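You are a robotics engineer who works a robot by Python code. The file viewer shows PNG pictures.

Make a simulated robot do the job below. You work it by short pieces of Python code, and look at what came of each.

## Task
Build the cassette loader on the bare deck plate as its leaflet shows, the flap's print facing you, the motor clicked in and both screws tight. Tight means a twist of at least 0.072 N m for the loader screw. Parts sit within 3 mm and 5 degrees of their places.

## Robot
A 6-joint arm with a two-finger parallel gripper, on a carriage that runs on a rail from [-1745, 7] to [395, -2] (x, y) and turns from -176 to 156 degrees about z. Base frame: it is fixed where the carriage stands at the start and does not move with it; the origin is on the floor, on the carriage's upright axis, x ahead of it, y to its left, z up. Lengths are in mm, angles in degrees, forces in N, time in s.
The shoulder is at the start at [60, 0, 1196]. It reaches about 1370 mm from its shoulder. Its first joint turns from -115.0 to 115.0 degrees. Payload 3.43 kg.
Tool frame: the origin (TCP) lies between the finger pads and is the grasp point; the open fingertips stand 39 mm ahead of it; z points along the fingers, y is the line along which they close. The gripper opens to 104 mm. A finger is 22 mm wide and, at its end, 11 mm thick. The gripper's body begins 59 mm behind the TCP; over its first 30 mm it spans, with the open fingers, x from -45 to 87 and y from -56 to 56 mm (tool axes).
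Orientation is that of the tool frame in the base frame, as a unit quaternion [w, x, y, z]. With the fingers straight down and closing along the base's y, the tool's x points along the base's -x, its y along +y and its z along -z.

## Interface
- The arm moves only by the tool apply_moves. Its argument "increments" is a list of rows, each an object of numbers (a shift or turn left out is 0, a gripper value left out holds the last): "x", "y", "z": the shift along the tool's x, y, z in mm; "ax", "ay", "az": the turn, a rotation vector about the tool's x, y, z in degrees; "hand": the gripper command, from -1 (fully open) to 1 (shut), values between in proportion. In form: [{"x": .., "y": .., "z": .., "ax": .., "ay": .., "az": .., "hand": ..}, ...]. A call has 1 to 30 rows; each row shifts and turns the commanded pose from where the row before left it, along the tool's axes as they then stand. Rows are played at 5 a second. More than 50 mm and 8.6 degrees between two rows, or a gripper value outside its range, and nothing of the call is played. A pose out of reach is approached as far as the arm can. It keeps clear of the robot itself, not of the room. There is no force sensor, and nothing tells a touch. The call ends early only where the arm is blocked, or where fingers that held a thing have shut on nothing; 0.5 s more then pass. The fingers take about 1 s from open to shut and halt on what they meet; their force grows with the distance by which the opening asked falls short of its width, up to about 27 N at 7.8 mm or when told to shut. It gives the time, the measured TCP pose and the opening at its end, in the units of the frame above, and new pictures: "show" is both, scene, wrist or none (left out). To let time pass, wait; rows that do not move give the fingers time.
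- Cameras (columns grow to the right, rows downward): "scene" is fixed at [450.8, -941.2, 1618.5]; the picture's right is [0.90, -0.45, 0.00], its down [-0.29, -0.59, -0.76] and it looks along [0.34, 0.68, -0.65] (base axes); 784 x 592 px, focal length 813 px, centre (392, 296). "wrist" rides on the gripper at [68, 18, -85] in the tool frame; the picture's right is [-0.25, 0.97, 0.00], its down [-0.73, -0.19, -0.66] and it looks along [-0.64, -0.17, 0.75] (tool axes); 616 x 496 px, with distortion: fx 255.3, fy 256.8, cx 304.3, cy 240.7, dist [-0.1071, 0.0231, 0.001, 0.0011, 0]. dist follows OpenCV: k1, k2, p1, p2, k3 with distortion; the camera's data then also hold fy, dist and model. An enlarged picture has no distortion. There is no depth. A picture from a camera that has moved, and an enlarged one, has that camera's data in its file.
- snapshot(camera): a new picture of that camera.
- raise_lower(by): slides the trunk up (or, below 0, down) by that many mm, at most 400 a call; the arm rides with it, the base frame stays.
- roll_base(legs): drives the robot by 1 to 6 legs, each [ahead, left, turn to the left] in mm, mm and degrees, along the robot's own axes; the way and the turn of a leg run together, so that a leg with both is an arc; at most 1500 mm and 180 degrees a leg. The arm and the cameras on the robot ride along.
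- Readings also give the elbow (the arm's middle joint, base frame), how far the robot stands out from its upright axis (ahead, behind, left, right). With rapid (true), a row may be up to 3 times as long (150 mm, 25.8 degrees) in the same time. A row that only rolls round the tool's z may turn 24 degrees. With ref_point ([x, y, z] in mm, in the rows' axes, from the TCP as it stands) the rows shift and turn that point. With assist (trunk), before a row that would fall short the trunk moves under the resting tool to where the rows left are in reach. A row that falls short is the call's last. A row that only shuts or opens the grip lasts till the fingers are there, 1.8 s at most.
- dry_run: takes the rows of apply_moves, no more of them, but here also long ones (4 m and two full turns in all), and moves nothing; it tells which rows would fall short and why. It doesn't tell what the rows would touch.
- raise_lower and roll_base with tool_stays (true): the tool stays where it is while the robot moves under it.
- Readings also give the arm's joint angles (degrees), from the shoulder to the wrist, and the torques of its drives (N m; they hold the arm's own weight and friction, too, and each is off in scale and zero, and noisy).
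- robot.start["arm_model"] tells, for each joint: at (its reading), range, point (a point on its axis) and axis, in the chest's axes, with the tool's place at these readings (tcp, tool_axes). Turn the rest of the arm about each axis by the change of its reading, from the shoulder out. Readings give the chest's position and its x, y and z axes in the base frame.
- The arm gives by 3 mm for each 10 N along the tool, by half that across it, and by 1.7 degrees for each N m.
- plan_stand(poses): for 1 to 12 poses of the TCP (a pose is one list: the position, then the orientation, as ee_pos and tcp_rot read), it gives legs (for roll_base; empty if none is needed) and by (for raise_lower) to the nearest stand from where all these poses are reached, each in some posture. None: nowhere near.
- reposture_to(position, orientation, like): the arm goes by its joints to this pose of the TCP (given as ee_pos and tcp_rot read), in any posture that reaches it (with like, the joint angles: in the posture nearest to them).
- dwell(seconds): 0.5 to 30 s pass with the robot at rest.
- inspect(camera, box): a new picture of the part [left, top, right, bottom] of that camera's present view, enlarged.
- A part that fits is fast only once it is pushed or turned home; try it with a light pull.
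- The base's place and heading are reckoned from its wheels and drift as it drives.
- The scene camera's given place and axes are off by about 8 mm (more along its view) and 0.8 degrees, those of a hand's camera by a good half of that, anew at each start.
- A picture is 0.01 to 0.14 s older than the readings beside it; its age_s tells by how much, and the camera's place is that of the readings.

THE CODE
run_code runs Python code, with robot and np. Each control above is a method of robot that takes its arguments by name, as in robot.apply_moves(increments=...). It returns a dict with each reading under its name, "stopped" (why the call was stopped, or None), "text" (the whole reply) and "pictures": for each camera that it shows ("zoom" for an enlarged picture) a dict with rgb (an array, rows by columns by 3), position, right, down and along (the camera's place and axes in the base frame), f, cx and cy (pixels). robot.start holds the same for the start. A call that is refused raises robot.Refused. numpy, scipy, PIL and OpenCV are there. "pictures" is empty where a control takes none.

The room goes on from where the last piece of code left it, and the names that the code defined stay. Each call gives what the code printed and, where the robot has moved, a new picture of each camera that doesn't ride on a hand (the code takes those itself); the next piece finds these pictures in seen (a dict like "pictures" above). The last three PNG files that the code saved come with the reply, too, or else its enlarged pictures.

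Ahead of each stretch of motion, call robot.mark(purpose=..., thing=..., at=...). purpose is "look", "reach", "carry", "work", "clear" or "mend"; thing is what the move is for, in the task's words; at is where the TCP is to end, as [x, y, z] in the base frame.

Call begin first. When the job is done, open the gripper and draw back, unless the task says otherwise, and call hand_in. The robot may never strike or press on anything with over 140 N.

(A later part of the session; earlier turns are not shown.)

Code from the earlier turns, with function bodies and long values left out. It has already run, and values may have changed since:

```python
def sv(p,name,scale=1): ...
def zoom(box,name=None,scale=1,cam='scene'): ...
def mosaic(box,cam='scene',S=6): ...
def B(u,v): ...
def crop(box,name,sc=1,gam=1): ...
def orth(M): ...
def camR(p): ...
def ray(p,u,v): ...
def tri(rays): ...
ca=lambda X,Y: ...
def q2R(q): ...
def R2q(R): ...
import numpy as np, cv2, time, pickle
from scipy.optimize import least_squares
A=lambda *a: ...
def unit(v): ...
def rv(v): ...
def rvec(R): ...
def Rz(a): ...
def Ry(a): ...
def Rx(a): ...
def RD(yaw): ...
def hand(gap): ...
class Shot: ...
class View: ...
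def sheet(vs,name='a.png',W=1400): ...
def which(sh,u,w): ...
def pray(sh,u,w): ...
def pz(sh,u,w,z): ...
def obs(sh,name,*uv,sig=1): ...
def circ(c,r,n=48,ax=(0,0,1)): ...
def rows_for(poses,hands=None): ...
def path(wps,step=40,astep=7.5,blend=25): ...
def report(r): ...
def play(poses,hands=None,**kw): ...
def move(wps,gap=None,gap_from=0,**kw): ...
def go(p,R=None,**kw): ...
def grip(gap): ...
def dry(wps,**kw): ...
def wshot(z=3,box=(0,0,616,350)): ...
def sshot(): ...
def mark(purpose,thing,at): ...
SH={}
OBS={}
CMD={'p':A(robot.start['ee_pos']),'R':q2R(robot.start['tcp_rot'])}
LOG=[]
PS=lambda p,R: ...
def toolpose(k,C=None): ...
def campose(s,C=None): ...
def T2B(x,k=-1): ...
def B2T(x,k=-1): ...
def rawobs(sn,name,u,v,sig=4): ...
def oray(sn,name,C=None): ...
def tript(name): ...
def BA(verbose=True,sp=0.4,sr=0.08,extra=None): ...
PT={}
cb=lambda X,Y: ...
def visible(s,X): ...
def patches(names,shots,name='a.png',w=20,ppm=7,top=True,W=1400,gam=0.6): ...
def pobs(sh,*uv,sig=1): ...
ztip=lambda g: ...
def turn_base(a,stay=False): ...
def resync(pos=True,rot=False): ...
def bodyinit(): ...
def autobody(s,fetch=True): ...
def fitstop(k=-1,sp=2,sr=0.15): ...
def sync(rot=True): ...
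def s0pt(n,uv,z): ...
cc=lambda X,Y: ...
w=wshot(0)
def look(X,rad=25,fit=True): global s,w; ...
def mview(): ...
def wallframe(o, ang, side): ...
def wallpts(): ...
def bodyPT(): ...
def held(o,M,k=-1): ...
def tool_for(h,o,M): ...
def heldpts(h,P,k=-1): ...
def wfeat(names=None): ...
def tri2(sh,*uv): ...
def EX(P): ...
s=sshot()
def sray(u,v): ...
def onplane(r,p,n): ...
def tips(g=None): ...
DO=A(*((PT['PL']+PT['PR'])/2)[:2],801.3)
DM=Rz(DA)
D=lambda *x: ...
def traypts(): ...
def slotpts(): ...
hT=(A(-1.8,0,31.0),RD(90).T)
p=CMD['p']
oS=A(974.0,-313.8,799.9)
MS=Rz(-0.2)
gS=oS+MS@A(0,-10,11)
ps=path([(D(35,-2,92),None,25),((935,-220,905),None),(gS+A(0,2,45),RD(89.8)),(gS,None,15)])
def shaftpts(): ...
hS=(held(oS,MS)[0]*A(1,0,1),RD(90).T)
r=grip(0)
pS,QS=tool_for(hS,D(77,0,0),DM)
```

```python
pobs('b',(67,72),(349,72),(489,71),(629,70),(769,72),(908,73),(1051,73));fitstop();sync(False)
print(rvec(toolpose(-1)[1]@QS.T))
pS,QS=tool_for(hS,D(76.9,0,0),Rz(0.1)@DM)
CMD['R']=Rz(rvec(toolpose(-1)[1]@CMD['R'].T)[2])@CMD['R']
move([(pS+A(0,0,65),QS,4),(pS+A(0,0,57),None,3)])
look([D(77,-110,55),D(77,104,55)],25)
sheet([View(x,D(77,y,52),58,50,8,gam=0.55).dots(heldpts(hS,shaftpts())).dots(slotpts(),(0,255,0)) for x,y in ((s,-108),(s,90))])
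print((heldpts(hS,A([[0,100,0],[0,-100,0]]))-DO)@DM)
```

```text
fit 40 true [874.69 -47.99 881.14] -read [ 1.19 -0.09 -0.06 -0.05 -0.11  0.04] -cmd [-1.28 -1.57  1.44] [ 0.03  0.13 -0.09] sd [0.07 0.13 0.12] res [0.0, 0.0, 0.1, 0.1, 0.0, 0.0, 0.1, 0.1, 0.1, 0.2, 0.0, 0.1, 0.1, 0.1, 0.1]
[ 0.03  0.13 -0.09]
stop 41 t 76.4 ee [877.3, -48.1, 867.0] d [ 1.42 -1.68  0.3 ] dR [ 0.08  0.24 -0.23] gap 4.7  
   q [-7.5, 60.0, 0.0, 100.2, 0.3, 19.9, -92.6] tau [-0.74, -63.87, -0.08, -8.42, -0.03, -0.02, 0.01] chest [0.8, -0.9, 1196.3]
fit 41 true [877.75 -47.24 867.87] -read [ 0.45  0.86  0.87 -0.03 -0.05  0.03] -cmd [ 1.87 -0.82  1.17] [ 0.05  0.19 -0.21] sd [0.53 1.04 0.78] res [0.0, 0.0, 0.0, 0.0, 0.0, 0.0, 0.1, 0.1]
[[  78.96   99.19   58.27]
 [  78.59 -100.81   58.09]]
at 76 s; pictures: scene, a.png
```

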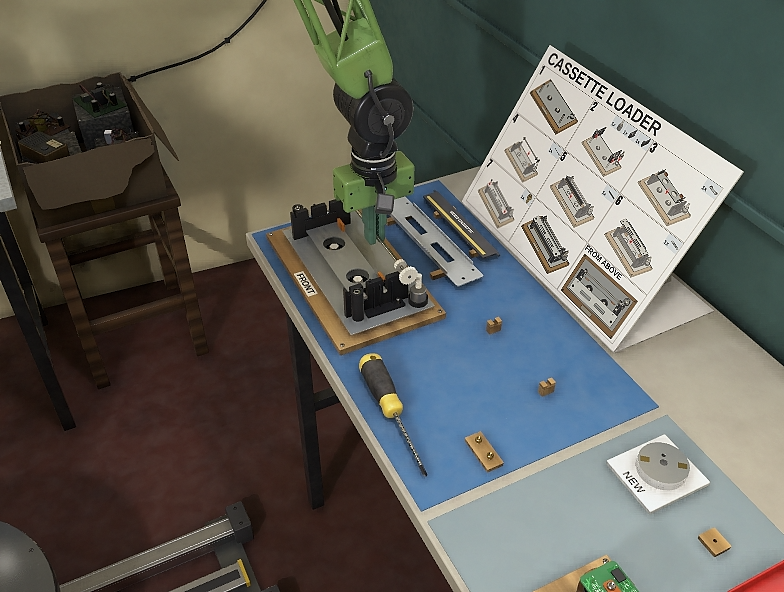

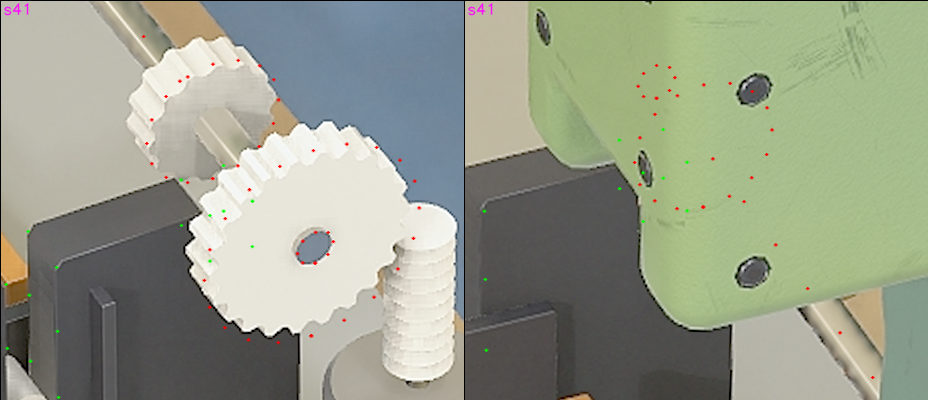

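```python
lib4=r'''
def track(wn,refs,names=None,thr=0.8):
    wn=SH[wn] if isinstance(wn,str) else wn;done={}
    for ref in refs:
        for (sn,n) in list(OBS):
            if sn!=ref or n in done or n[:2]=='T_' or n not in PT or (names and n not in names) or not visible(wn.name,PT[n]): continue
            if wn.stop==len(LOG)-1: wn.at(PT[n])
            o,d=oray(sn,n);X=o+d*(PT[n][2]-o[2])/d[2];sz=17 if n[:3]=='hub' else 10
            g=lambda v:cv2.cvtColor(v.clean,cv2.COLOR_RGB2GRAY).astype(np.float32)
            t=g(View(sn,X,sz,sz,8,top=True));v=View(wn,PT[n],sz+10,sz+10,8,top=True)
            m=cv2.matchTemplate(g(v),t,cv2.TM_CCOEFF_NORMED);_,mx,_,(i,j)=cv2.minMaxLoc(m)
            if mx>thr and 0<i<m.shape[1]-1 and 0<j<m.shape[0]-1:
                OBS[(wn.name,n)]=(v.dirc(i+sz*4,j+sz*4),1.2);done[n]=round(mx,2)
    return done
def locate(refs=None,names=None):
    global w,s
    time.sleep(0.3);prev=[n for n in SH if n[0]=='w' and any(k[0]==n for k in OBS)][::-1][:3]
    w=wshot(0);s=sshot();autobody(s);print(track(w,[r for r in (refs or prev) if r!=w.name],names));fitstop()
def nudge(target,R=None,step=3):
    p,_=toolpose(-1);d=A(target)-p;CMD['p']=p;return move([(p+d,R,step)])
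def inD(X): return (A(X)-DO)@DM
'''
open('lib4.py','w').write(lib4);exec(lib4)
print(track(w,['w40']));fitstop()
print(inD(heldpts(hS,A([[0,100,0],[0,-100,0]]))))
nudge(pS+A(0,0,55.5),Rz(0.15)@CMD['R'])
locate(['w40']);print(inD(heldpts(hS,A([[0,100,0],[0,-100,0]]))))
```

```text
{'FL': 0.98, 'hubR': 1.0, 'hubL': 0.99, 'tpR': 0.99, 'tpR2': 0.99, 'tpL2': 0.99}
fit 41 true [877.82 -47.33 867.91] -read [ 0.52  0.77  0.91 -0.07 -0.1   0.03] -cmd [ 1.94 -0.91  1.21] [ 0.02  0.14 -0.2 ] sd [0.09 0.15 0.15] res [0.0, 0.0, 0.1, 0.0, 0.0, 0.0, 0.0, 0.1, 0.1, 0.1, 0.1, 0.1, 0.1, 0.1]
[[  79.04   99.1    58.24]
 [  78.67 -100.9    58.19]]
stop 42 t 77.4 ee [873.9, -45.7, 864.1] d [-1.98  0.72 -1.1 ] dR [ 0.08  0.24 -0.38] gap 4.7  
   q [-7.6, 60.2, 0.0, 100.6, 0.3, 19.4, -92.5] tau [-0.24, -64.77, 0.44, -8.71, 0.06, 0.13, -0.01] chest [0.9, -0.9, 1196.3]
{'FL': 0.97, 'hubR': 0.99, 'hubL': 0.99, 'tpR': 0.99, 'tpR2': 0.99, 'tpL2': 0.99}
fit 42 true [875.15 -45.83 863.75] -read [ 1.25 -0.13 -0.35 -0.07 -0.11  0.05] -cmd [-0.73  0.59 -1.45] [ 0.01  0.13 -0.34] sd [0.09 0.15 0.15] res [0.0, 0.0, 0.0, 0.0, 0.0, 0.0, 0.0, 0.1, 0.1, 0.2, 0.1, 0.1, 0.2, 0.1]
[[ 76.33 100.59  54.08]
 [ 76.02 -99.41  54.03]]
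at 77 s; pictures: scene, 600_zoom.png, 601_zoom.png, 602_zoom.png
```

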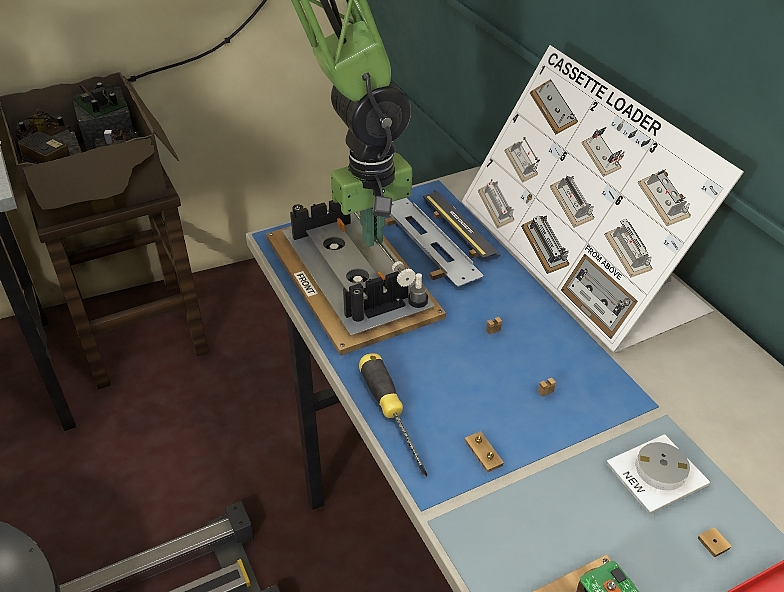

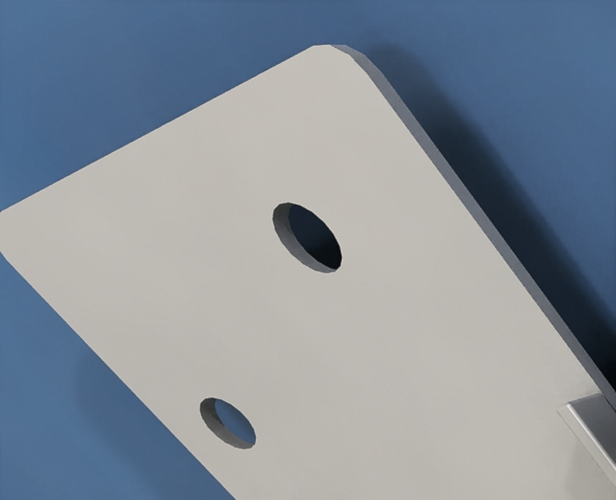

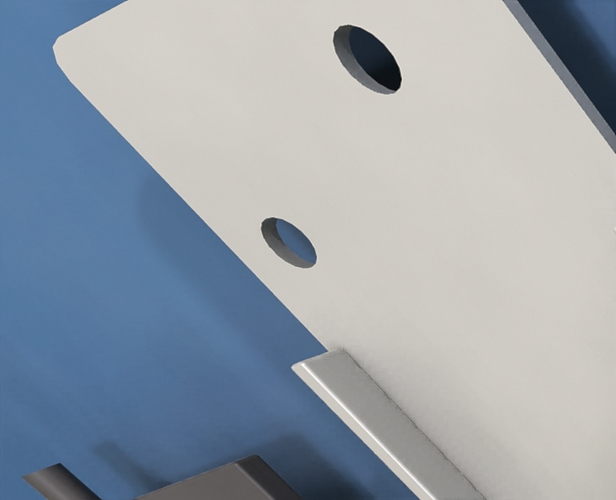

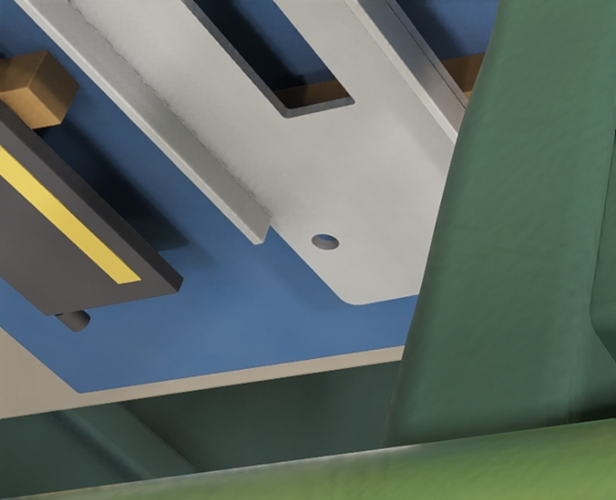

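```python
p=CMD['p'];move([((p[0]+0.2,p[1]-0.2,pS[2]+41.8),None,3)])
locate(['w40']);print(inD(heldpts(hS,A([[0,100,0],[0,-100,0]]))))
s.at(D(77,-110,45),25)
sheet([View(s,D(80,-112,42),58,50,6,gam=0.55).dots(D(76.9,0,41.7)+shaftpts()@DM.T)])
w.at((1045,-20,795),110,5)
sheet([View(x,(1050,-22,795),230,56,5.5,top=True,gam=0.6) for x in ('s0',w,'w12')],'b.png')
```

```text
stop 43 t 78.7 ee [874.2, -45.4, 852.6] d [-1.88  1.22  1.1 ] dR [-0.    0.16 -0.38] gap 4.7  
   q [-7.7, 61.2, 0.0, 100.4, 0.0, 18.7, -92.2] tau [-1.35, -61.11, -0.06, -7.47, -0.32, 0.1, 0.33] chest [0.7, -0.9, 1196.4]
{'FL': 0.94, 'hubR': 1.0, 'hubL': 0.99, 'tpR': 0.99, 'tpR2': 0.99, 'tpL2': 0.98}
fit 43 true [874.81 -45.84 851.78] -read [ 0.61 -0.44 -0.82 -0.06 -0.01  0.03] -cmd [-1.27  0.78  0.28] [-0.06  0.15 -0.36] sd [0.09 0.14 0.15] res [0.0, 0.0, 0.1, 0.0, 0.0, 0.1, 0.1, 0.1, 0.1, 0.0, 0.1, 0.1, 0.1]
[[ 76.03 100.57  41.96]
 [ 75.65 -99.43  42.19]]
at 79 s; pictures: scene, a.png, b.png
```

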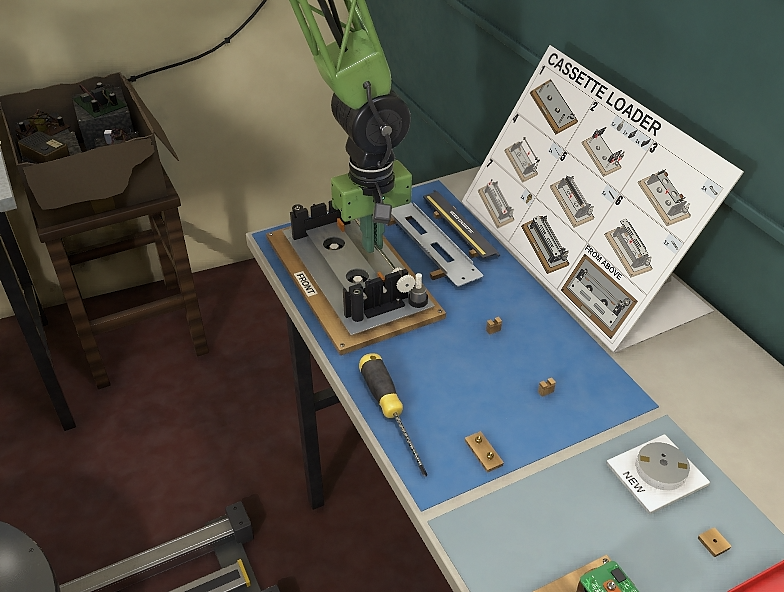

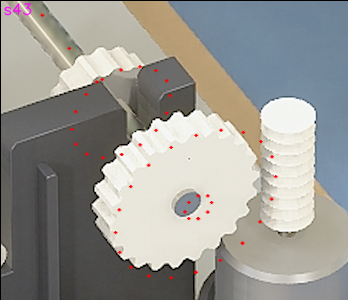

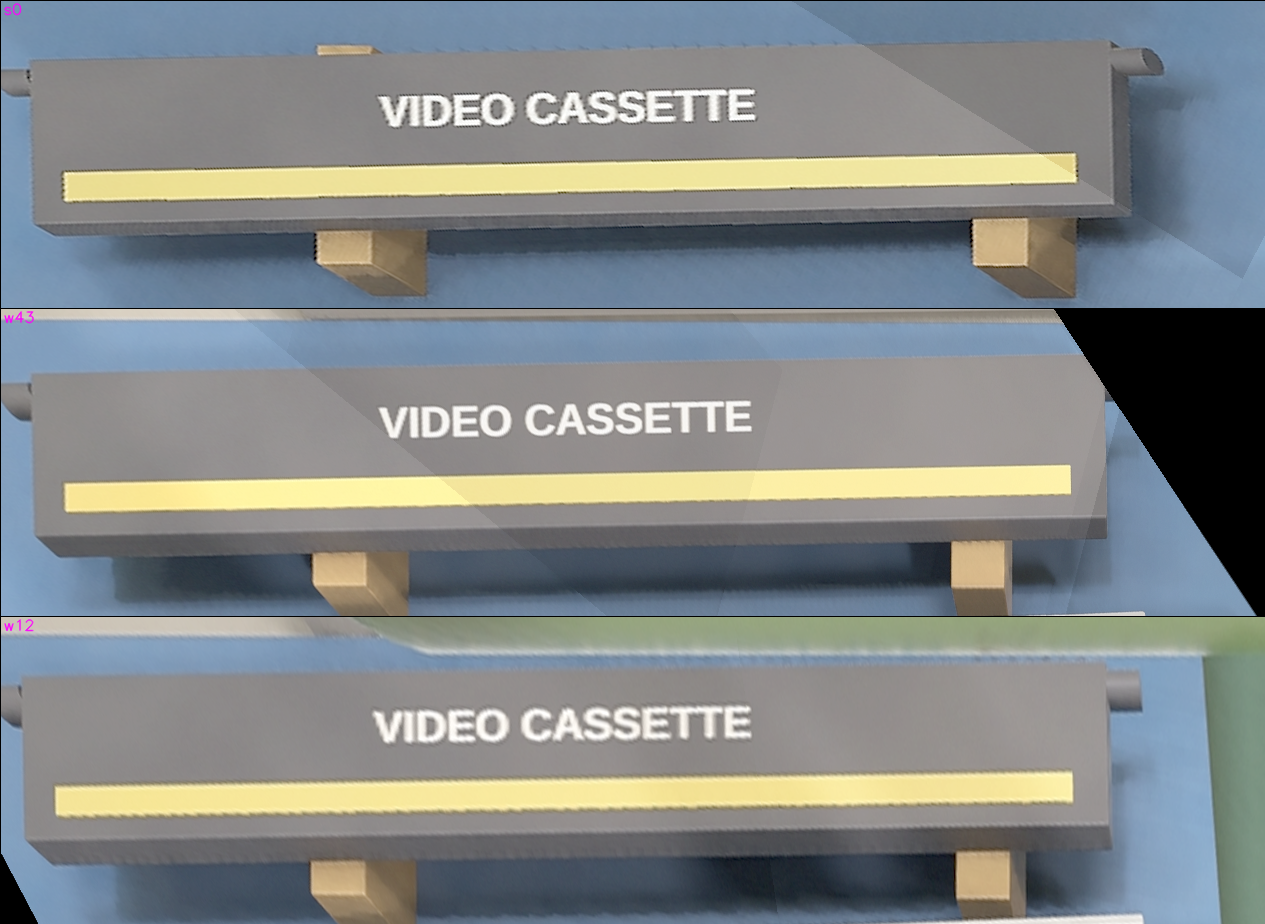

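```python
for n,uv in dict(fTL=[(63,172),(65,483),(55,787)],fBL=[(64,202),(65,512),(56,817)],fTR=[(1076,153),(1071,465),(1073,771)],fBR=[(1077,182),(1071,493),(1073,801)]).items(): print(n,*tri2('b',*uv))
C=A([pz('b',*q,795.3) for q in [(31,61),(34,224),(1109,41),(1113,204)]]);print(C,C.mean(0))
oF=C.mean(0)-A(0,0,2);MF=Rz(1.05)
def flappts():
    P=[[(x,y,2) for x in (-14.8,14.8) for y in np.linspace(-98,98,29)],[(x,y,2) for y in (-98,98) for x in np.linspace(-14.8,14.8,7)]]
    for y in (105,-105): P.append(circ((11.8,y,0),2,8,(0,1,0)))
    return np.vstack(P)
mark('clear','gear shaft',CMD['p']+A(0,0,40))
go(CMD['p'],Rz(-0.15)@CMD['R'],gap=22)
sync(False)
gF=oF+A(0,0,21);mark('reach','flap',gF)
ps=path([(CMD['p']+A(2,0,42),None,25),(gF+A(-12,-2,62),RD(91.05)),(gF+A(0,0,30),None,25),(gF,None,12)])
play(ps,[hand(44) if i>=3 else None for i in range(len(ps))])
locate(['w40']);s.at(oF,110,4);w.at(oF,40,3);s.at(D(77,0,42),120,4)
print(held(oF,MF)[0])
sheet([View(w,oF,80,70,5).dots(oF+flappts()@MF.T),View(s,oF+A(0,-40,0),110,110,4).dots(oF+flappts()@MF.T),View(s,D(77,-10,42),150,170,3).dots(D(76,0.5,42)+shaftpts()@DM.T)])
```

```text
fTL [1046.93   82.32  794.68] [0.27, 0.43, 0.69]
fBL [1041.44   82.09  794.76] [0.3, 0.36, 0.66]
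fTR [1050.8  -101.77  794.18] [0.02, 0.19, 0.2]
fBR [1045.69 -101.75  794.03] [0.07, 0.11, 0.12]
[[1066.69   86.99  795.3 ]
 [1037.06   86.44  795.3 ]
 [1070.32 -108.94  795.3 ]
 [1040.69 -109.67  795.3 ]] [1053.69  -11.3   795.3 ]
stop 44 t 79.3 ee [873.1, -45.7, 850.1] d [-2.98  0.92 -1.4 ] dR [ 0.    0.16 -0.23] gap 22.2  
   q [-7.7, 61.2, 0.0, 100.4, 0.0, 18.6, -92.2] tau [-0.63, -64.72, 0.51, -8.07, 0.11, 0.12, -0.11] chest [0.8, -0.9, 1196.2]
stop 45 t 82.0 ee [1055.7, -13.0, 814.1] d [ 2.01 -1.7  -0.2 ] dR [ 0.4   0.08 -0.24] gap 44.0  
   q [-9.9, 72.6, 0.0, 68.6, 0.7, 39.0, -91.5] tau [-0.45, -73.49, 0.05, -12.35, 0.14, 0.02, -0.06] chest [0.9, -1.0, 1196.3]
{}
fit 45 true [1056.31  -12.79  814.47] -read [ 0.61  0.21  0.37 -0.    0.01 -0.04] -cmd [ 2.62 -1.49  0.17] [ 0.4   0.1  -0.28] sd [0.73 1.07 0.84] res [0.0, 0.0, 0.0, 0.1, 0.0, 0.1, 0.0, 0.0]
[-1.38  2.56 21.18]
at 82 s; pictures: scene, a.png
```

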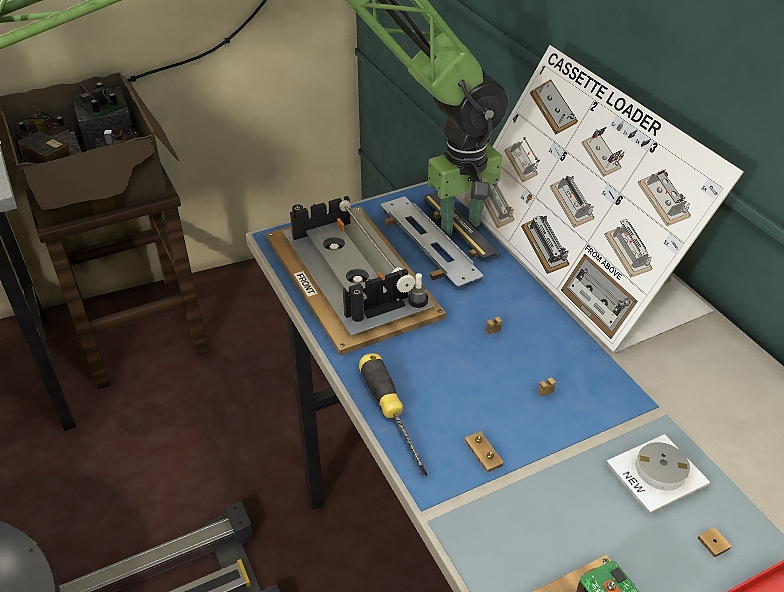

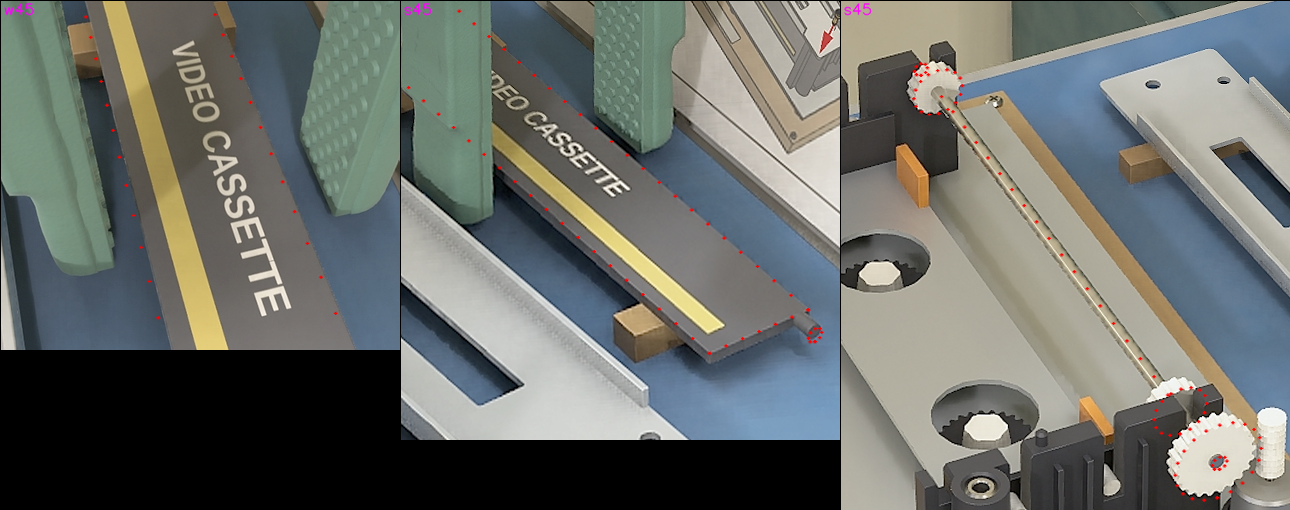

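```python
sync(False);go(CMD['p']+A(-1.3,0.5,-0.3),gap=35)
r=grip(0);assert 27<r['finger_gap']<32
locate(['w40'])
lib5=r'''
AM=robot.start['arm_model']
def chest():
    r=LOG[-1]['r'];return A(0.4,0,r['chest position'][2]),Rz(np.degrees(np.arctan2(r['chest axes'][0][1],r['chest axes'][0][0])))
def FK(q,ch=None,full=False):
    c,Rc=ch or chest();R=np.eye(3);t=np.zeros(3);J=[]
    for i in range(7):
        pt=A(AM['point'][i]);J.append(c+Rc@(R@pt+t))
        if i==2: continue
        Ri=rv(unit(AM['axis'][i])*(q[i]-AM['at'][i]));t=t+R@(pt-Ri@pt);R=R@Ri
    out=(c+Rc@(R@A(AM['tcp'])+t),Rc@R@orth(A(AM['tool_axes']).T))
    return (*out,np.array(J)) if full else out
def IK(p,R,q0,ch=None):
    ix=[0,1,3,4,5,6];q0=A(q0)
    def f(x):
        q=np.zeros(7);q[ix]=x;a,B=FK(q,ch);return np.r_[a-p,5*rvec(B@R.T),1e-3*(x-q0[ix])]
    r=least_squares(f,q0[ix]);q=np.zeros(7);q[ix]=r.x;return q,np.abs(r.fun[:6]).max()
def qpath(ps,ch=None,q=None,every=1):
    q=A(LOG[-1]['r']['joint angles']) if q is None else q
    for i,(p,R) in enumerate(ps):
        q,e=IK(p,R,q,ch)
        if i%every==0 or i==len(ps)-1: print(i,np.round(p),np.round(q,1),round(e,1))
    return q
'''
open('lib5.py','w').write(lib5);exec(lib5)
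q=A(r['joint angles']);a,Bm=FK(q);print(a-toolpose(-1)[0],rvec(Bm@toolpose(-1)[1].T))
hF=(A(held(oF,MF)[0][0],0,held(oF,MF)[0][2]+0.6),RD(90).T);print(hF[0])
def flap_pose(th,u=-8.35,y=0,z=44.9):
    M=DM@Ry(-th);return tool_for(hF,D(u,y,z)-M@A(11.8,0,0),M)
for th in (75,80,85):
  for dz in (0,-100):
    for z in (45,85): print(th,dz,z,flap_pose(th,z=z)[0],*IK(*flap_pose(th,z=z),[-7,80,0,125,0,-110,-90],(chest()[0]+A(0,0,dz),chest()[1])))
sheet([View(s.at(oF+A(0,-80,0),30),oF+A(0,-80,0),70,50,4).dots(heldpts(hF,flappts()))])
```

```text
stop 46 t 82.6 ee [1055.7, -12.1, 814.7] d [0.69 0.19 0.53] dR [ 0.4   0.08 -0.24] gap 35.0  
   q [-9.9, 72.5, 0.0, 68.8, 0.7, 38.8, -91.5] tau [-0.77, -72.66, -0.47, -12.88, 0.09, 0.08, -0.05] chest [0.8, -0.9, 1196.3]
stop 47 t 83.4 ee [1055.7, -12.1, 814.6] d [0.69 0.19 0.43] dR [ 0.4   0.08 -0.24] gap 30.0  
   q [-9.9, 72.5, 0.0, 68.8, 0.7, 38.8, -91.4] tau [-0.84, -72.55, 0.15, -12.54, 0.07, 0.12, -0.08] chest [0.8, -0.9, 1196.3]
{'tpL2': 0.97}
fit 47 true [1055.52  -11.97  814.31] -read [-0.18  0.13 -0.29 -0.   -0.   -0.05] -cmd [0.51 0.32 0.15] [ 0.4   0.08 -0.29] sd [0.23 0.49 0.36] res [0.0, 0.0, 0.1, 0.1, 0.0, 0.1, 0.0, 0.0, 0.0]
[-0.51 -1.66  0.73] [ 0.04  0.02 -0.16]
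[-0.55  0.   21.62]
75 0 45 [766.71 -38.32 840.5 ] [  -7.08   75.67    0.    132.91   -2.87 -103.54  -91.42] 2.09676110988467e-06
75 0 85 [766.71 -38.32 880.5 ] [  -7.08   71.94    0.    135.34   -2.85 -102.25  -91.36] 2.7757703475313504e-06
75 -100 45 [766.71 -38.32 840.5 ] [ -7.08  66.07   0.   138.46  -2.82 -99.5  -91.22] 4.049411714239016e-06
75 -100 85 [766.71 -38.32 880.5 ] [ -7.08  61.96   0.   140.14  -2.81 -97.08 -91.1 ] 5.0976284898363345e-06
80 0 45 [767.3  -38.32 838.43] [  -7.06   77.64    0.    131.93   -3.04 -109.53  -91.52] 1.1066931790494318e-06
80 0 85 [767.3  -38.32 878.43] [  -7.06   73.98    0.    134.51   -3.02 -108.46  -91.46] 1.1884901596204145e-06
80 -100 45 [767.3  -38.32 838.43] [  -7.06   68.22    0.    137.87   -2.98 -106.06  -91.33] 2.1829196063119936e-06
80 -100 85 [767.3  -38.32 878.43] [  -7.06   64.19    0.    139.73   -2.95 -103.89  -91.22] 3.0984461674409265e-06
85 0 45 [768.08 -38.32 836.43] [  -7.05   79.53    0.    130.67   -3.21 -115.16  -91.62] 1.36075379941758e-06
85 0 85 [768.08 -38.32 876.43] [  -7.05   75.95    0.    133.4    -3.19 -114.3   -91.57] 1.4160934824758442e-06
85 -100 45 [768.08 -38.32 836.43] [  -7.05   70.3     0.    136.98   -3.14 -112.25  -91.45] 1.490244585511391e-06
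85 -100 85 [768.08 -38.32 876.43] [  -7.05   66.34    0.    139.     -3.1  -110.31  -91.33] 2.0085457208551816e-06
at 83 s; pictures: scene, a.png
```

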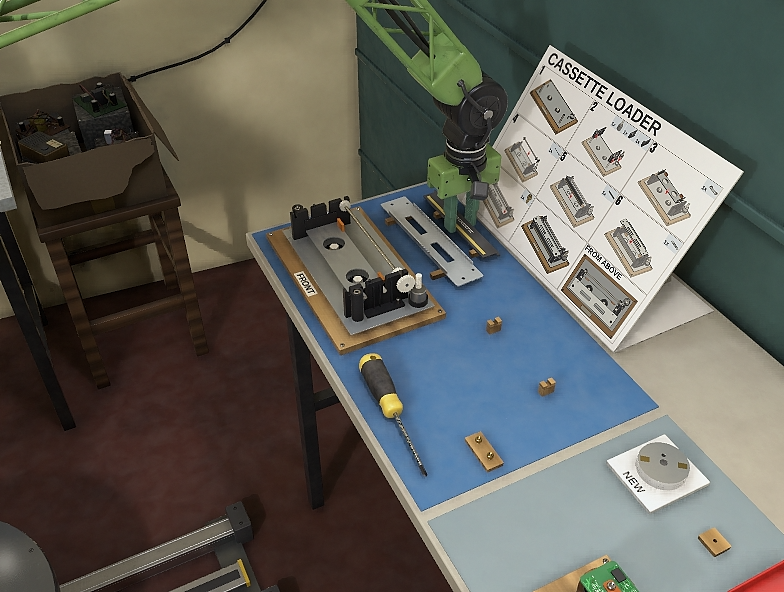

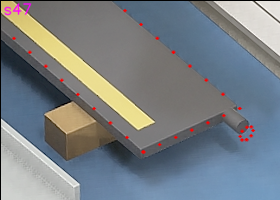

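```python
sync(True)
def jposes(qs,step=38,astep=8.0):
    # poses along a smooth joint path, tied to the present commanded pose
    from scipy.interpolate import PchipInterpolator
    qs=np.array(qs,float);F=[FK(q) for q in qs]
    L=np.r_[0,np.cumsum([max(np.linalg.norm(F[i+1][0]-F[i][0])/step,np.linalg.norm(rvec(F[i][1].T@F[i+1][1]))/astep) for i in range(len(qs)-1)])]
    f=PchipInterpolator(L,qs);t=np.linspace(0,L[-1],300);G=[FK(q) for q in f(t)]
    S=np.r_[0,np.cumsum([max(np.linalg.norm(G[i+1][0]-G[i][0])/step,np.linalg.norm(rvec(G[i][1].T@G[i+1][1]))/astep) for i in range(299)])]
    n=int(np.ceil(S[-1]+1.8));wt=np.ones(n);wt[[0,-1]]=0.35;wt[[1,-2]]=0.75
    return [FK(q) for q in f(np.interp(np.cumsum(wt)/wt.sum()*S[-1],S,t))]
q0=IK(CMD['p'],CMD['R'],LOG[-1]['r']['joint angles'])[0]
q1=IK(CMD['p']+A(-8,0,45),CMD['R'],q0)[0];q1[4]=0
q2=IK(A(955,-20,945),Ry(-20)@RD(90),q1)[0];q2[6]+=q2[4];q2[4]=0;q2[0]=-9.3
q3=IK(A(850,-30,960),Ry(-58)@RD(90),[-8,65,0,125,0,-70,-91])[0];q3[4]=0;q3[6]=-91
q4=IK(*flap_pose(82,z=112),[-7,70,0,135,-3,-110,-91])[0]
q5=IK(*flap_pose(82,z=88),q4)[0]
print(np.array([q0,q1,q2,q3,q4,q5]))
ps=jposes([q0,q1,q2,q3,q4,q5]);qpath(ps,every=2)
t=robot.dry_run(increments=rows_for(ps+[flap_pose(82)]))['text'];print(t)
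assert t.startswith('every row')
mark('carry','flap',flap_pose(82)[0])
play(ps)
look([D(-8,-104,70),D(-8,104,70)],30);w.cover((0,0,616,350),3)
sheet([View(x,D(-8,y,68),55,70,8,gam=0.55).dots(heldpts(hF,flappts())).dots(slotpts(),(0,255,0)) for x,y in ((w,100),(s,-100),(s,100))])
wfeat()
```

```text
[[ -10.     72.58    0.     68.68    0.64   38.82  -91.41]
 [ -10.     69.01    0.     71.66    0.     39.42  -91.4 ]
 [  -9.3    55.48    0.    100.83    0.      3.7   -90.6 ]
 [  -8.35   56.74    0.    128.22    0.    -62.96  -91.  ]
 [  -7.05   72.25    0.    135.73   -3.07 -109.95  -91.45]
 [  -7.05   74.5     0.    134.29   -3.08 -110.76  -91.5 ]]
0 [1056.  -12.  827.] [-10.   71.7   0.   69.1   0.4  39.2 -91.4] 0.0
2 [1036.  -14.  887.] [ -9.9  66.    0.   75.7   0.   36.8 -91.3] 0.0
4 [991. -20. 943.] [ -9.6  57.9   0.   91.4   0.   17.9 -90.8] 0.0
6 [925. -27. 928.] [ -9.1  55.5   0.  107.6  -0.   -8.5 -90.6] 0.0
8 [873. -31. 925.] [ -8.8  56.    0.  120.3  -0.  -37.  -90.8] 0.0
10 [851. -35. 955.] [ -8.4  56.6   0.  127.6   0.  -60.4 -91. ] 0.0
12 [828. -39. 963.] [ -7.8  61.1   0.  132.2  -1.  -84.8 -91.2] 0.0
14 [776. -39. 918.] [  -7.1   70.7    0.   135.6   -3.  -108.4  -91.4] 0.0
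16 [768. -38. 881.] [  -7.1   74.5    0.   134.3   -3.1 -110.8  -91.5] 0.0
every row is in reach
stop 48 t 87.3 ee [763.7, -39.2, 882.7] d [-3.89 -0.88  2.08] dR [-0.17 -0.14  0.26] gap 30.0  
   q [-6.9, 74.5, 0.0, 134.6, -3.4, -111.2, -91.8] tau [-0.57, -58.16, 0.06, 5.0, 0.05, -1.51, 0.0] chest [0.7, -0.9, 1196.4]
fit 48 true [764.4  -38.97 881.56] -read [ 0.7   0.23 -1.14  0.05 -0.01 -0.01] -cmd [-3.2  -0.65  0.93] [-0.12 -0.15  0.24] sd [0.37 1.28 1.03] res [0.1, 0.0, 0.1, 0.0, 0.0, 0.1]
at 87 s; pictures: scene, a.png, b.png
```

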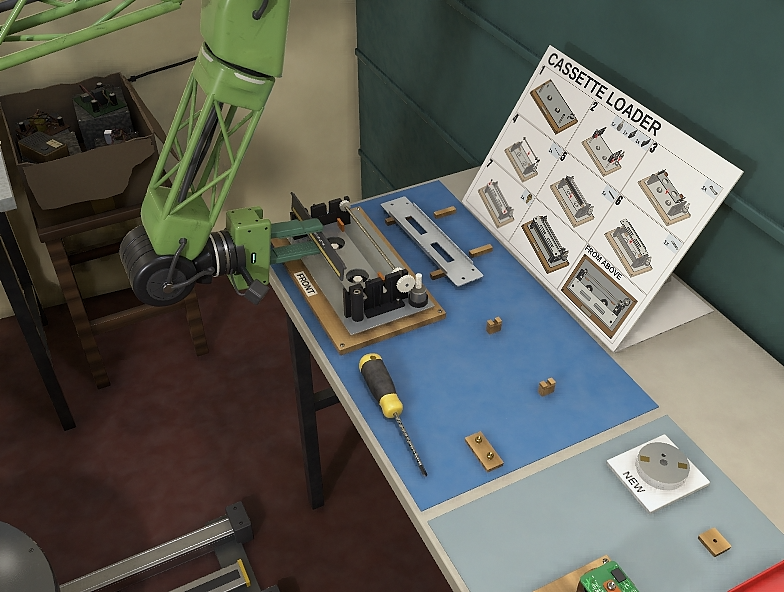

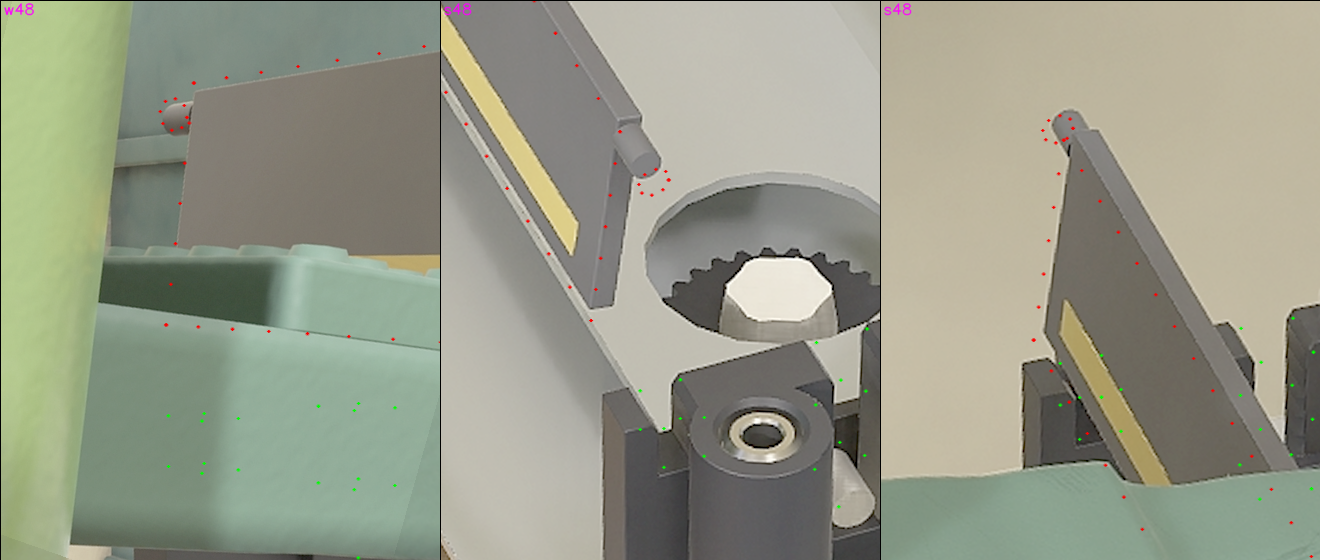

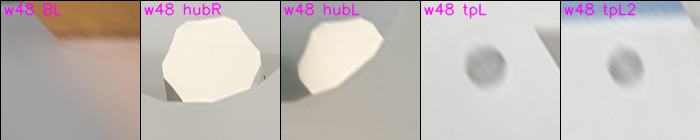

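```python
pobs('b',(211,65),(486,66),(626,66));fitstop()
def fitheld(h,items,sig=(3,3,3,2,2,2)):
    # items: (model point, ray) ; fits the pose in the hand
    def mk(x): return h[0]+x[:3],rv(x[3:])@h[1]
    def res(x): return np.concatenate([np.cross(heldpts(mk(x),A(P))-o,d)/0.2 for P,(o,d) in items]+[x/A(sig)])
    r=least_squares(res,np.zeros(6));print('dh',r.x,'res',np.linalg.norm(r.fun[:-6].reshape(-1,3),axis=1)*0.2);return mk(r.x)
it=[((11.8,-104.5,0),(646,165)),((-5.3,-92,2),(578,224)),((-10.7,-92,2),(573,256)),((-15,-98,2),(590,307)),((15,-98,2),(619,123)),((15,98,2),(1075,131)),((-15,98,2),(1044,331)),((-5.3,92,2),(1066,301)),((-10.7,92,2),(1061,335)),((15,98,2),(196,92))]
hF=fitheld(hF,[(P,pray('a',*q)) for P,q in it],(3,0.15,3,1,2,0.1))
PINS=A([(11.8,102,0),(11.8,-102,0),(-15,98,0),(-15,-98,0)])
print(inD(heldpts(hF,PINS)))
sheet([View(w,D(0,-35,60),260,110,4.5,gam=0.55).dots(heldpts(hF,flappts())).dots(slotpts(),(0,255,0)).dots(D(33,0,12.3)+traypts()@DM.T,(0,0,255))])
```

```text
fit 48 true [764.53 -38.66 881.26] -read [ 0.83  0.54 -1.44  0.05 -0.02 -0.08] -cmd [-3.06 -0.34  0.64] [-0.12 -0.17  0.17] sd [0.16 0.27 0.21] res [0.1, 0.0, 0.1, 0.0, 0.0, 0.0, 0.1, 0.0, 0.1]
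dh [-2.06  0.19  1.17 -0.02  0.39 -0.19] res [0.55 0.37 0.14 0.57 0.53 0.28 0.54 0.62 0.33 0.26]
[[  -9.97  103.83   87.72]
 [ -10.64 -100.16   88.98]
 [ -13.65   99.68   61.19]
 [ -14.29  -96.31   62.41]]
at 87 s; pictures: a.png
```

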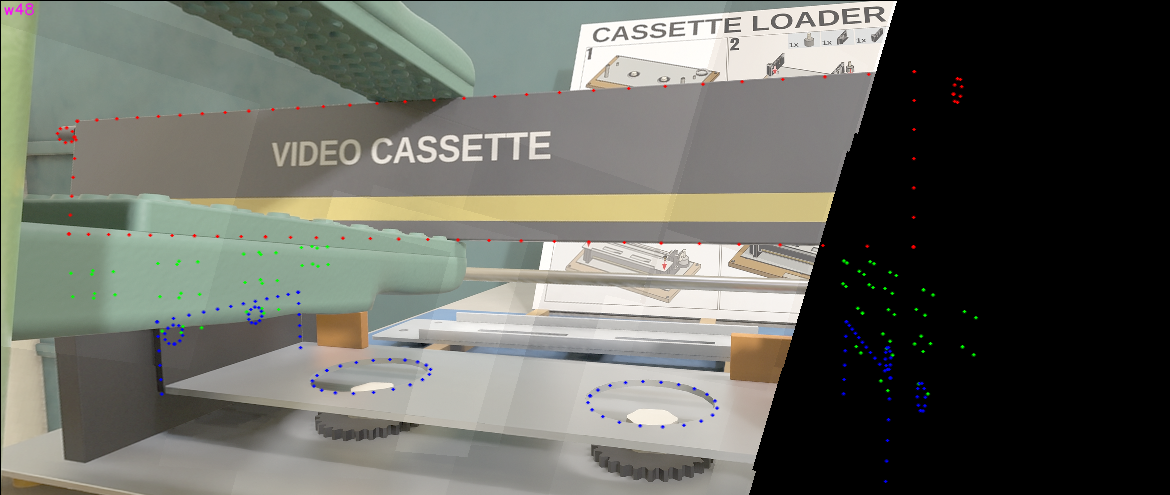

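```python
sync(True)
move([(*flap_pose(82,u=-8.8,y=0.4,z=81),4),(*flap_pose(82,u=-8.8,y=0.4,z=58.5),6)])
locate(['w48'])
for x in (w,s):
    for y in (104,-104): x.at(D(-8,y,52),12)
print(inD(heldpts(hF,PINS)))
def fview(z=52): sheet([View(x,D(-8,y,z),30,36,12,gam=0.55).dots(heldpts(hF,flappts())).dots(slotpts(),(0,255,0)) for x,y in ((w,100),(s,-102),(s,102))])
fview()
```

```text
stop 49 t 88.9 ee [768.9, -38.7, 851.1] d [ 2.88  1.43 -0.36] dR [-0.14 -0.06 -0.41] gap 30.0  
   q [-7.0, 77.1, 0.0, 132.3, -3.2, -111.4, -91.6] tau [-2.32, -59.05, 0.5, 5.1, -0.56, -1.44, -0.18] chest [0.8, -1.0, 1196.3]
{}
fit 49 true [768.08 -38.73 850.8 ] -read [-0.82 -0.03 -0.3  -0.05 -0.01  0.01] -cmd [ 2.06  1.4  -0.65] [-0.2  -0.08 -0.39] sd [0.34 1.21 1.  ] res [0.0, 0.0, 0.0, 0.1, 0.1, 0.1, 0.0]
[[  -6.04  103.66   57.52]
 [  -7.44 -100.33   58.22]
 [  -9.76   99.6    30.99]
 [ -11.11  -96.4    31.66]]
at 89 s; pictures: scene, a.png
```

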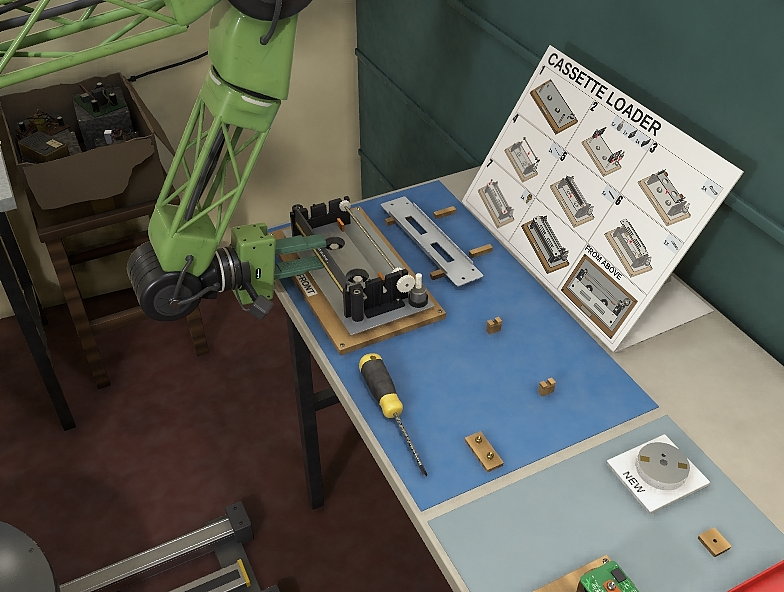

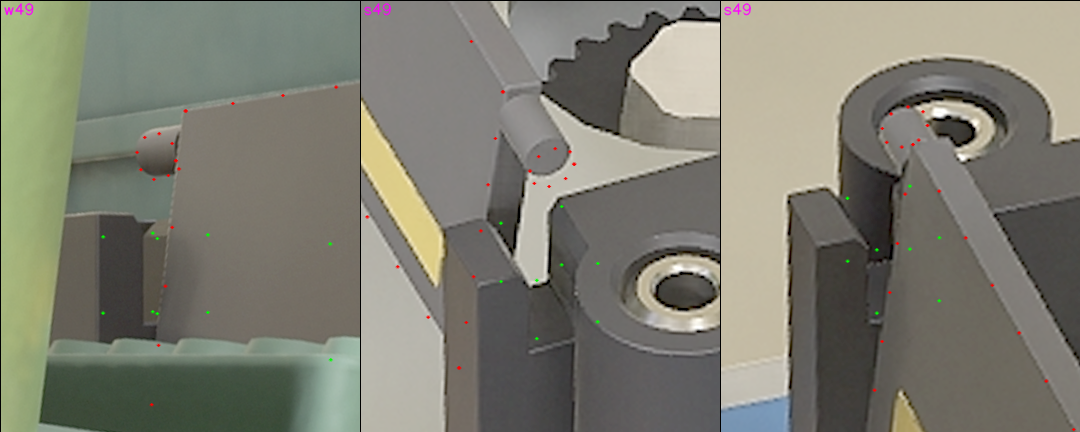

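```python
go(CMD['p']+A(-1.4,-1.3,-1.8),Rz(0.3)@CMD['R'])
locate(['w48'])
for x in (w,s):
    for y in (104,-104): x.at(D(-8,y,52),12)
print(inD(heldpts(hF,PINS)));fview()
```

```text
stop 50 t 89.7 ee [766.7, -40.0, 849.7] d [2.08 1.43 0.04] dR [-0.27  0.11 -0.07] gap 30.0  
   q [-6.6, 77.3, 0.0, 132.4, -4.2, -111.6, -92.2] tau [-1.0, -59.58, -0.19, 5.25, -0.06, -1.5, 0.02] chest [0.8, -1.0, 1196.3]
{}
fit 50 true [766.26 -40.   848.51] -read [-0.44 -0.   -1.19 -0.02 -0.1  -0.  ] -cmd [ 1.64  1.43 -1.15] [-0.29  0.01 -0.07] sd [0.35 1.22 1.02] res [0.1, 0.0, 0.0, 0.1, 0.0, 0.1, 0.1]
[[  -8.98  102.66   55.02]
 [  -8.16 -101.33   56.05]
 [ -12.69   98.52   28.5 ]
 [ -11.91  -97.48   29.49]]
at 90 s; pictures: scene, a.png
```

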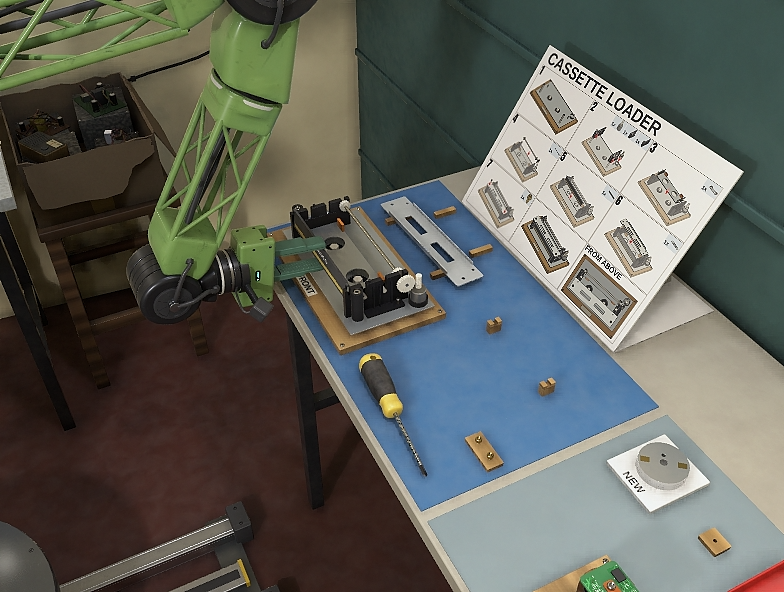

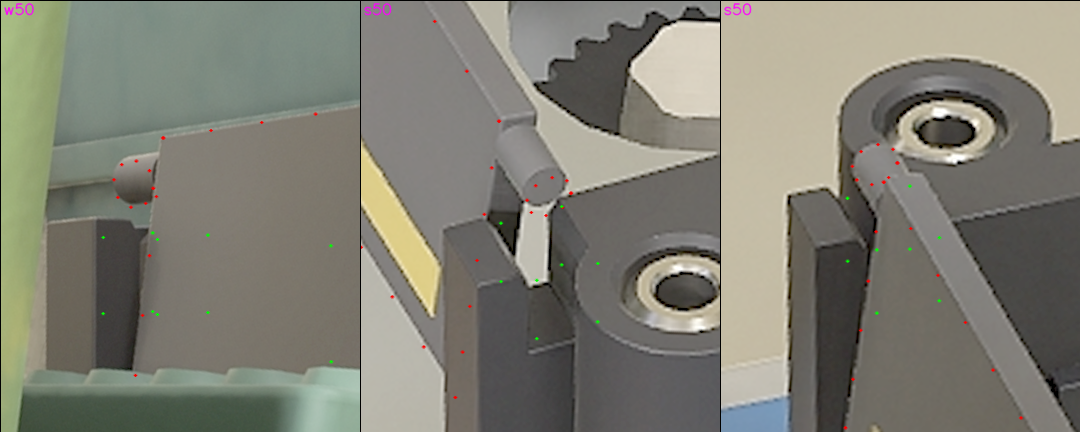

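```python
move([(CMD['p']+A(0,0,-10.3),Rx(0.2)@CMD['R'],2.5)])
locate(['w48'])
for x in (w,s):
    for y in (104,-104): x.at(D(-8,y,48),12)
print(inD(heldpts(hF,PINS)));fview(48)
```

```text
stop 51 t 91.1 ee [766.0, -40.7, 839.7] d [1.38 0.73 0.34] dR [-0.48 -0.   -0.18] gap 30.0  
   q [-6.5, 78.2, 0.0, 131.8, -4.3, -112.0, -92.2] tau [-1.46, -58.97, 0.05, 5.53, 0.07, -1.48, -0.04] chest [0.9, -0.8, 1196.3]
{}
fit 51 true [765.58 -40.77 839.  ] -read [-0.42 -0.07 -0.7  -0.01 -0.05  0.03] -cmd [ 0.96  0.66 -0.35] [-0.48 -0.06 -0.15] sd [0.34 1.21 1.02] res [0.0, 0.0, 0.0, 0.1, 0.0, 0.0, 0.0]
[[  -9.52  101.86   45.55]
 [  -9.   -102.14   46.56]
 [ -13.21   97.72   19.03]
 [ -12.71  -98.28   20.  ]]
at 91 s; pictures: scene, a.png
```

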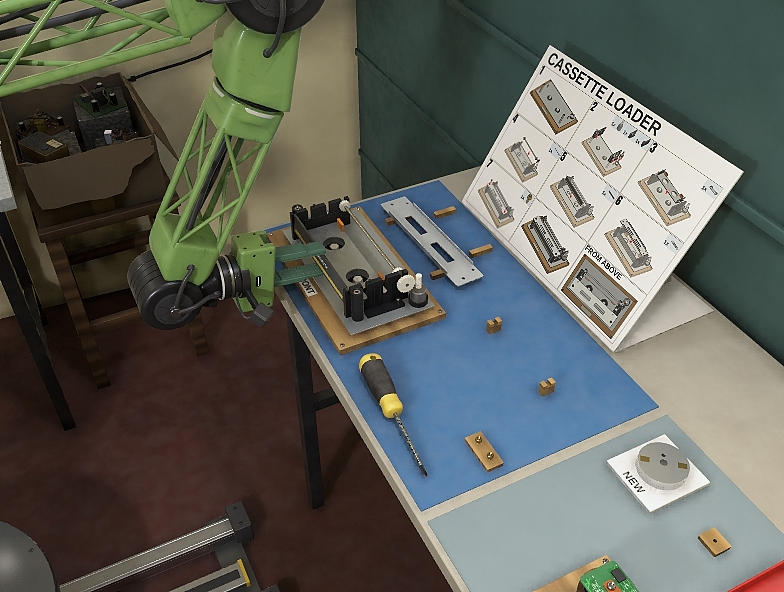

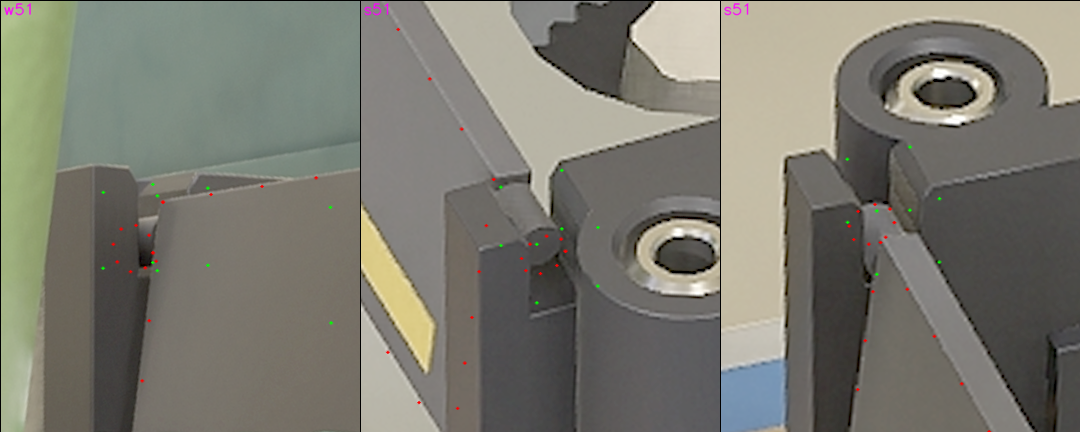

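```python
go(CMD['p']+A(0.3,0,-1.2))
mark('clear','flap',CMD['p']-28*CMD['R'][:,2])
grip(36)
move([(CMD['p']+A(-10,0,1),None,5),(CMD['p']+A(-28,0,6),None,10)])
w=wshot(0);s=sshot();autobody(s);fitstop()
for x in (w,s):
    for y in (98,-98): x.at(D(-8,y,35),22)
MV=DM@Ry(-90);oV=D(-8.4,0,44.9)-MV@A(11.8,0,0)
sheet([View(x,D(-8,y,35),36,50,9,gam=0.55).dots(oV+flappts()@MV.T).dots(slotpts(),(0,255,0)) for x,y in ((w,96),(s,-98),(s,98))])
c=(PT['tpL']+PT['tpR'])/2;print([PT[n] for n in ('tpL','tpR','tpL2','tpR2')])
s.at(c,120)
sheet([View(x,c+A(6,0,0),270,76,5,top=True) for x in (s,'w43')],'b.png')
```

```text
stop 52 t 91.5 ee [766.6, -41.4, 839.1] d [1.68 0.03 0.94] dR [-0.54 -0.07 -0.23] gap 30.0  
   q [-6.5, 78.3, 0.0, 131.6, -4.2, -111.8, -92.1] tau [-0.98, -59.64, -0.09, 4.91, 0.16, -1.6, 0.0] chest [0.7, -1.0, 1196.3]
stop 53 t 92.1 ee [766.8, -41.4, 839.1] d [1.88 0.03 0.94] dR [-0.03  0.11 -0.33] gap 36.0  
   q [-6.5, 78.2, 0.0, 131.6, -4.2, -111.7, -91.7] tau [-1.22, -58.67, 0.37, 5.09, 0.09, -1.54, -0.11] chest [0.8, -0.9, 1196.3]
stop 54 t 94.5 ee [739.0, -42.0, 843.7] d [ 2.08 -0.57 -0.46] dR [-0.03  0.11 -0.33] gap 36.0  
   q [-6.1, 79.0, 0.0, 134.9, -4.8, -115.7, -92.3] tau [-1.9, -59.23, 0.1, 6.04, 0.11, -1.4, 0.02] chest [0.8, -1.0, 1196.3]
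fit 54 true [739.01 -41.85 843.23] -read [ 0.01  0.15 -0.47 -0.01 -0.05  0.04] -cmd [ 2.09 -0.42 -0.92] [-0.03  0.06 -0.29] sd [0.31 1.21 1.02] res [0.0, 0.0, 0.0, 0.1, 0.0, 0.0, 0.1]
[array([978.41,  91.32, 792.26]), array([ 988.06, -136.45,  792.35]), array([1003.76,   82.31,  792.33]), array([1012.64, -125.51,  792.44])]
at 95 s; pictures: scene, a.png, b.png
```

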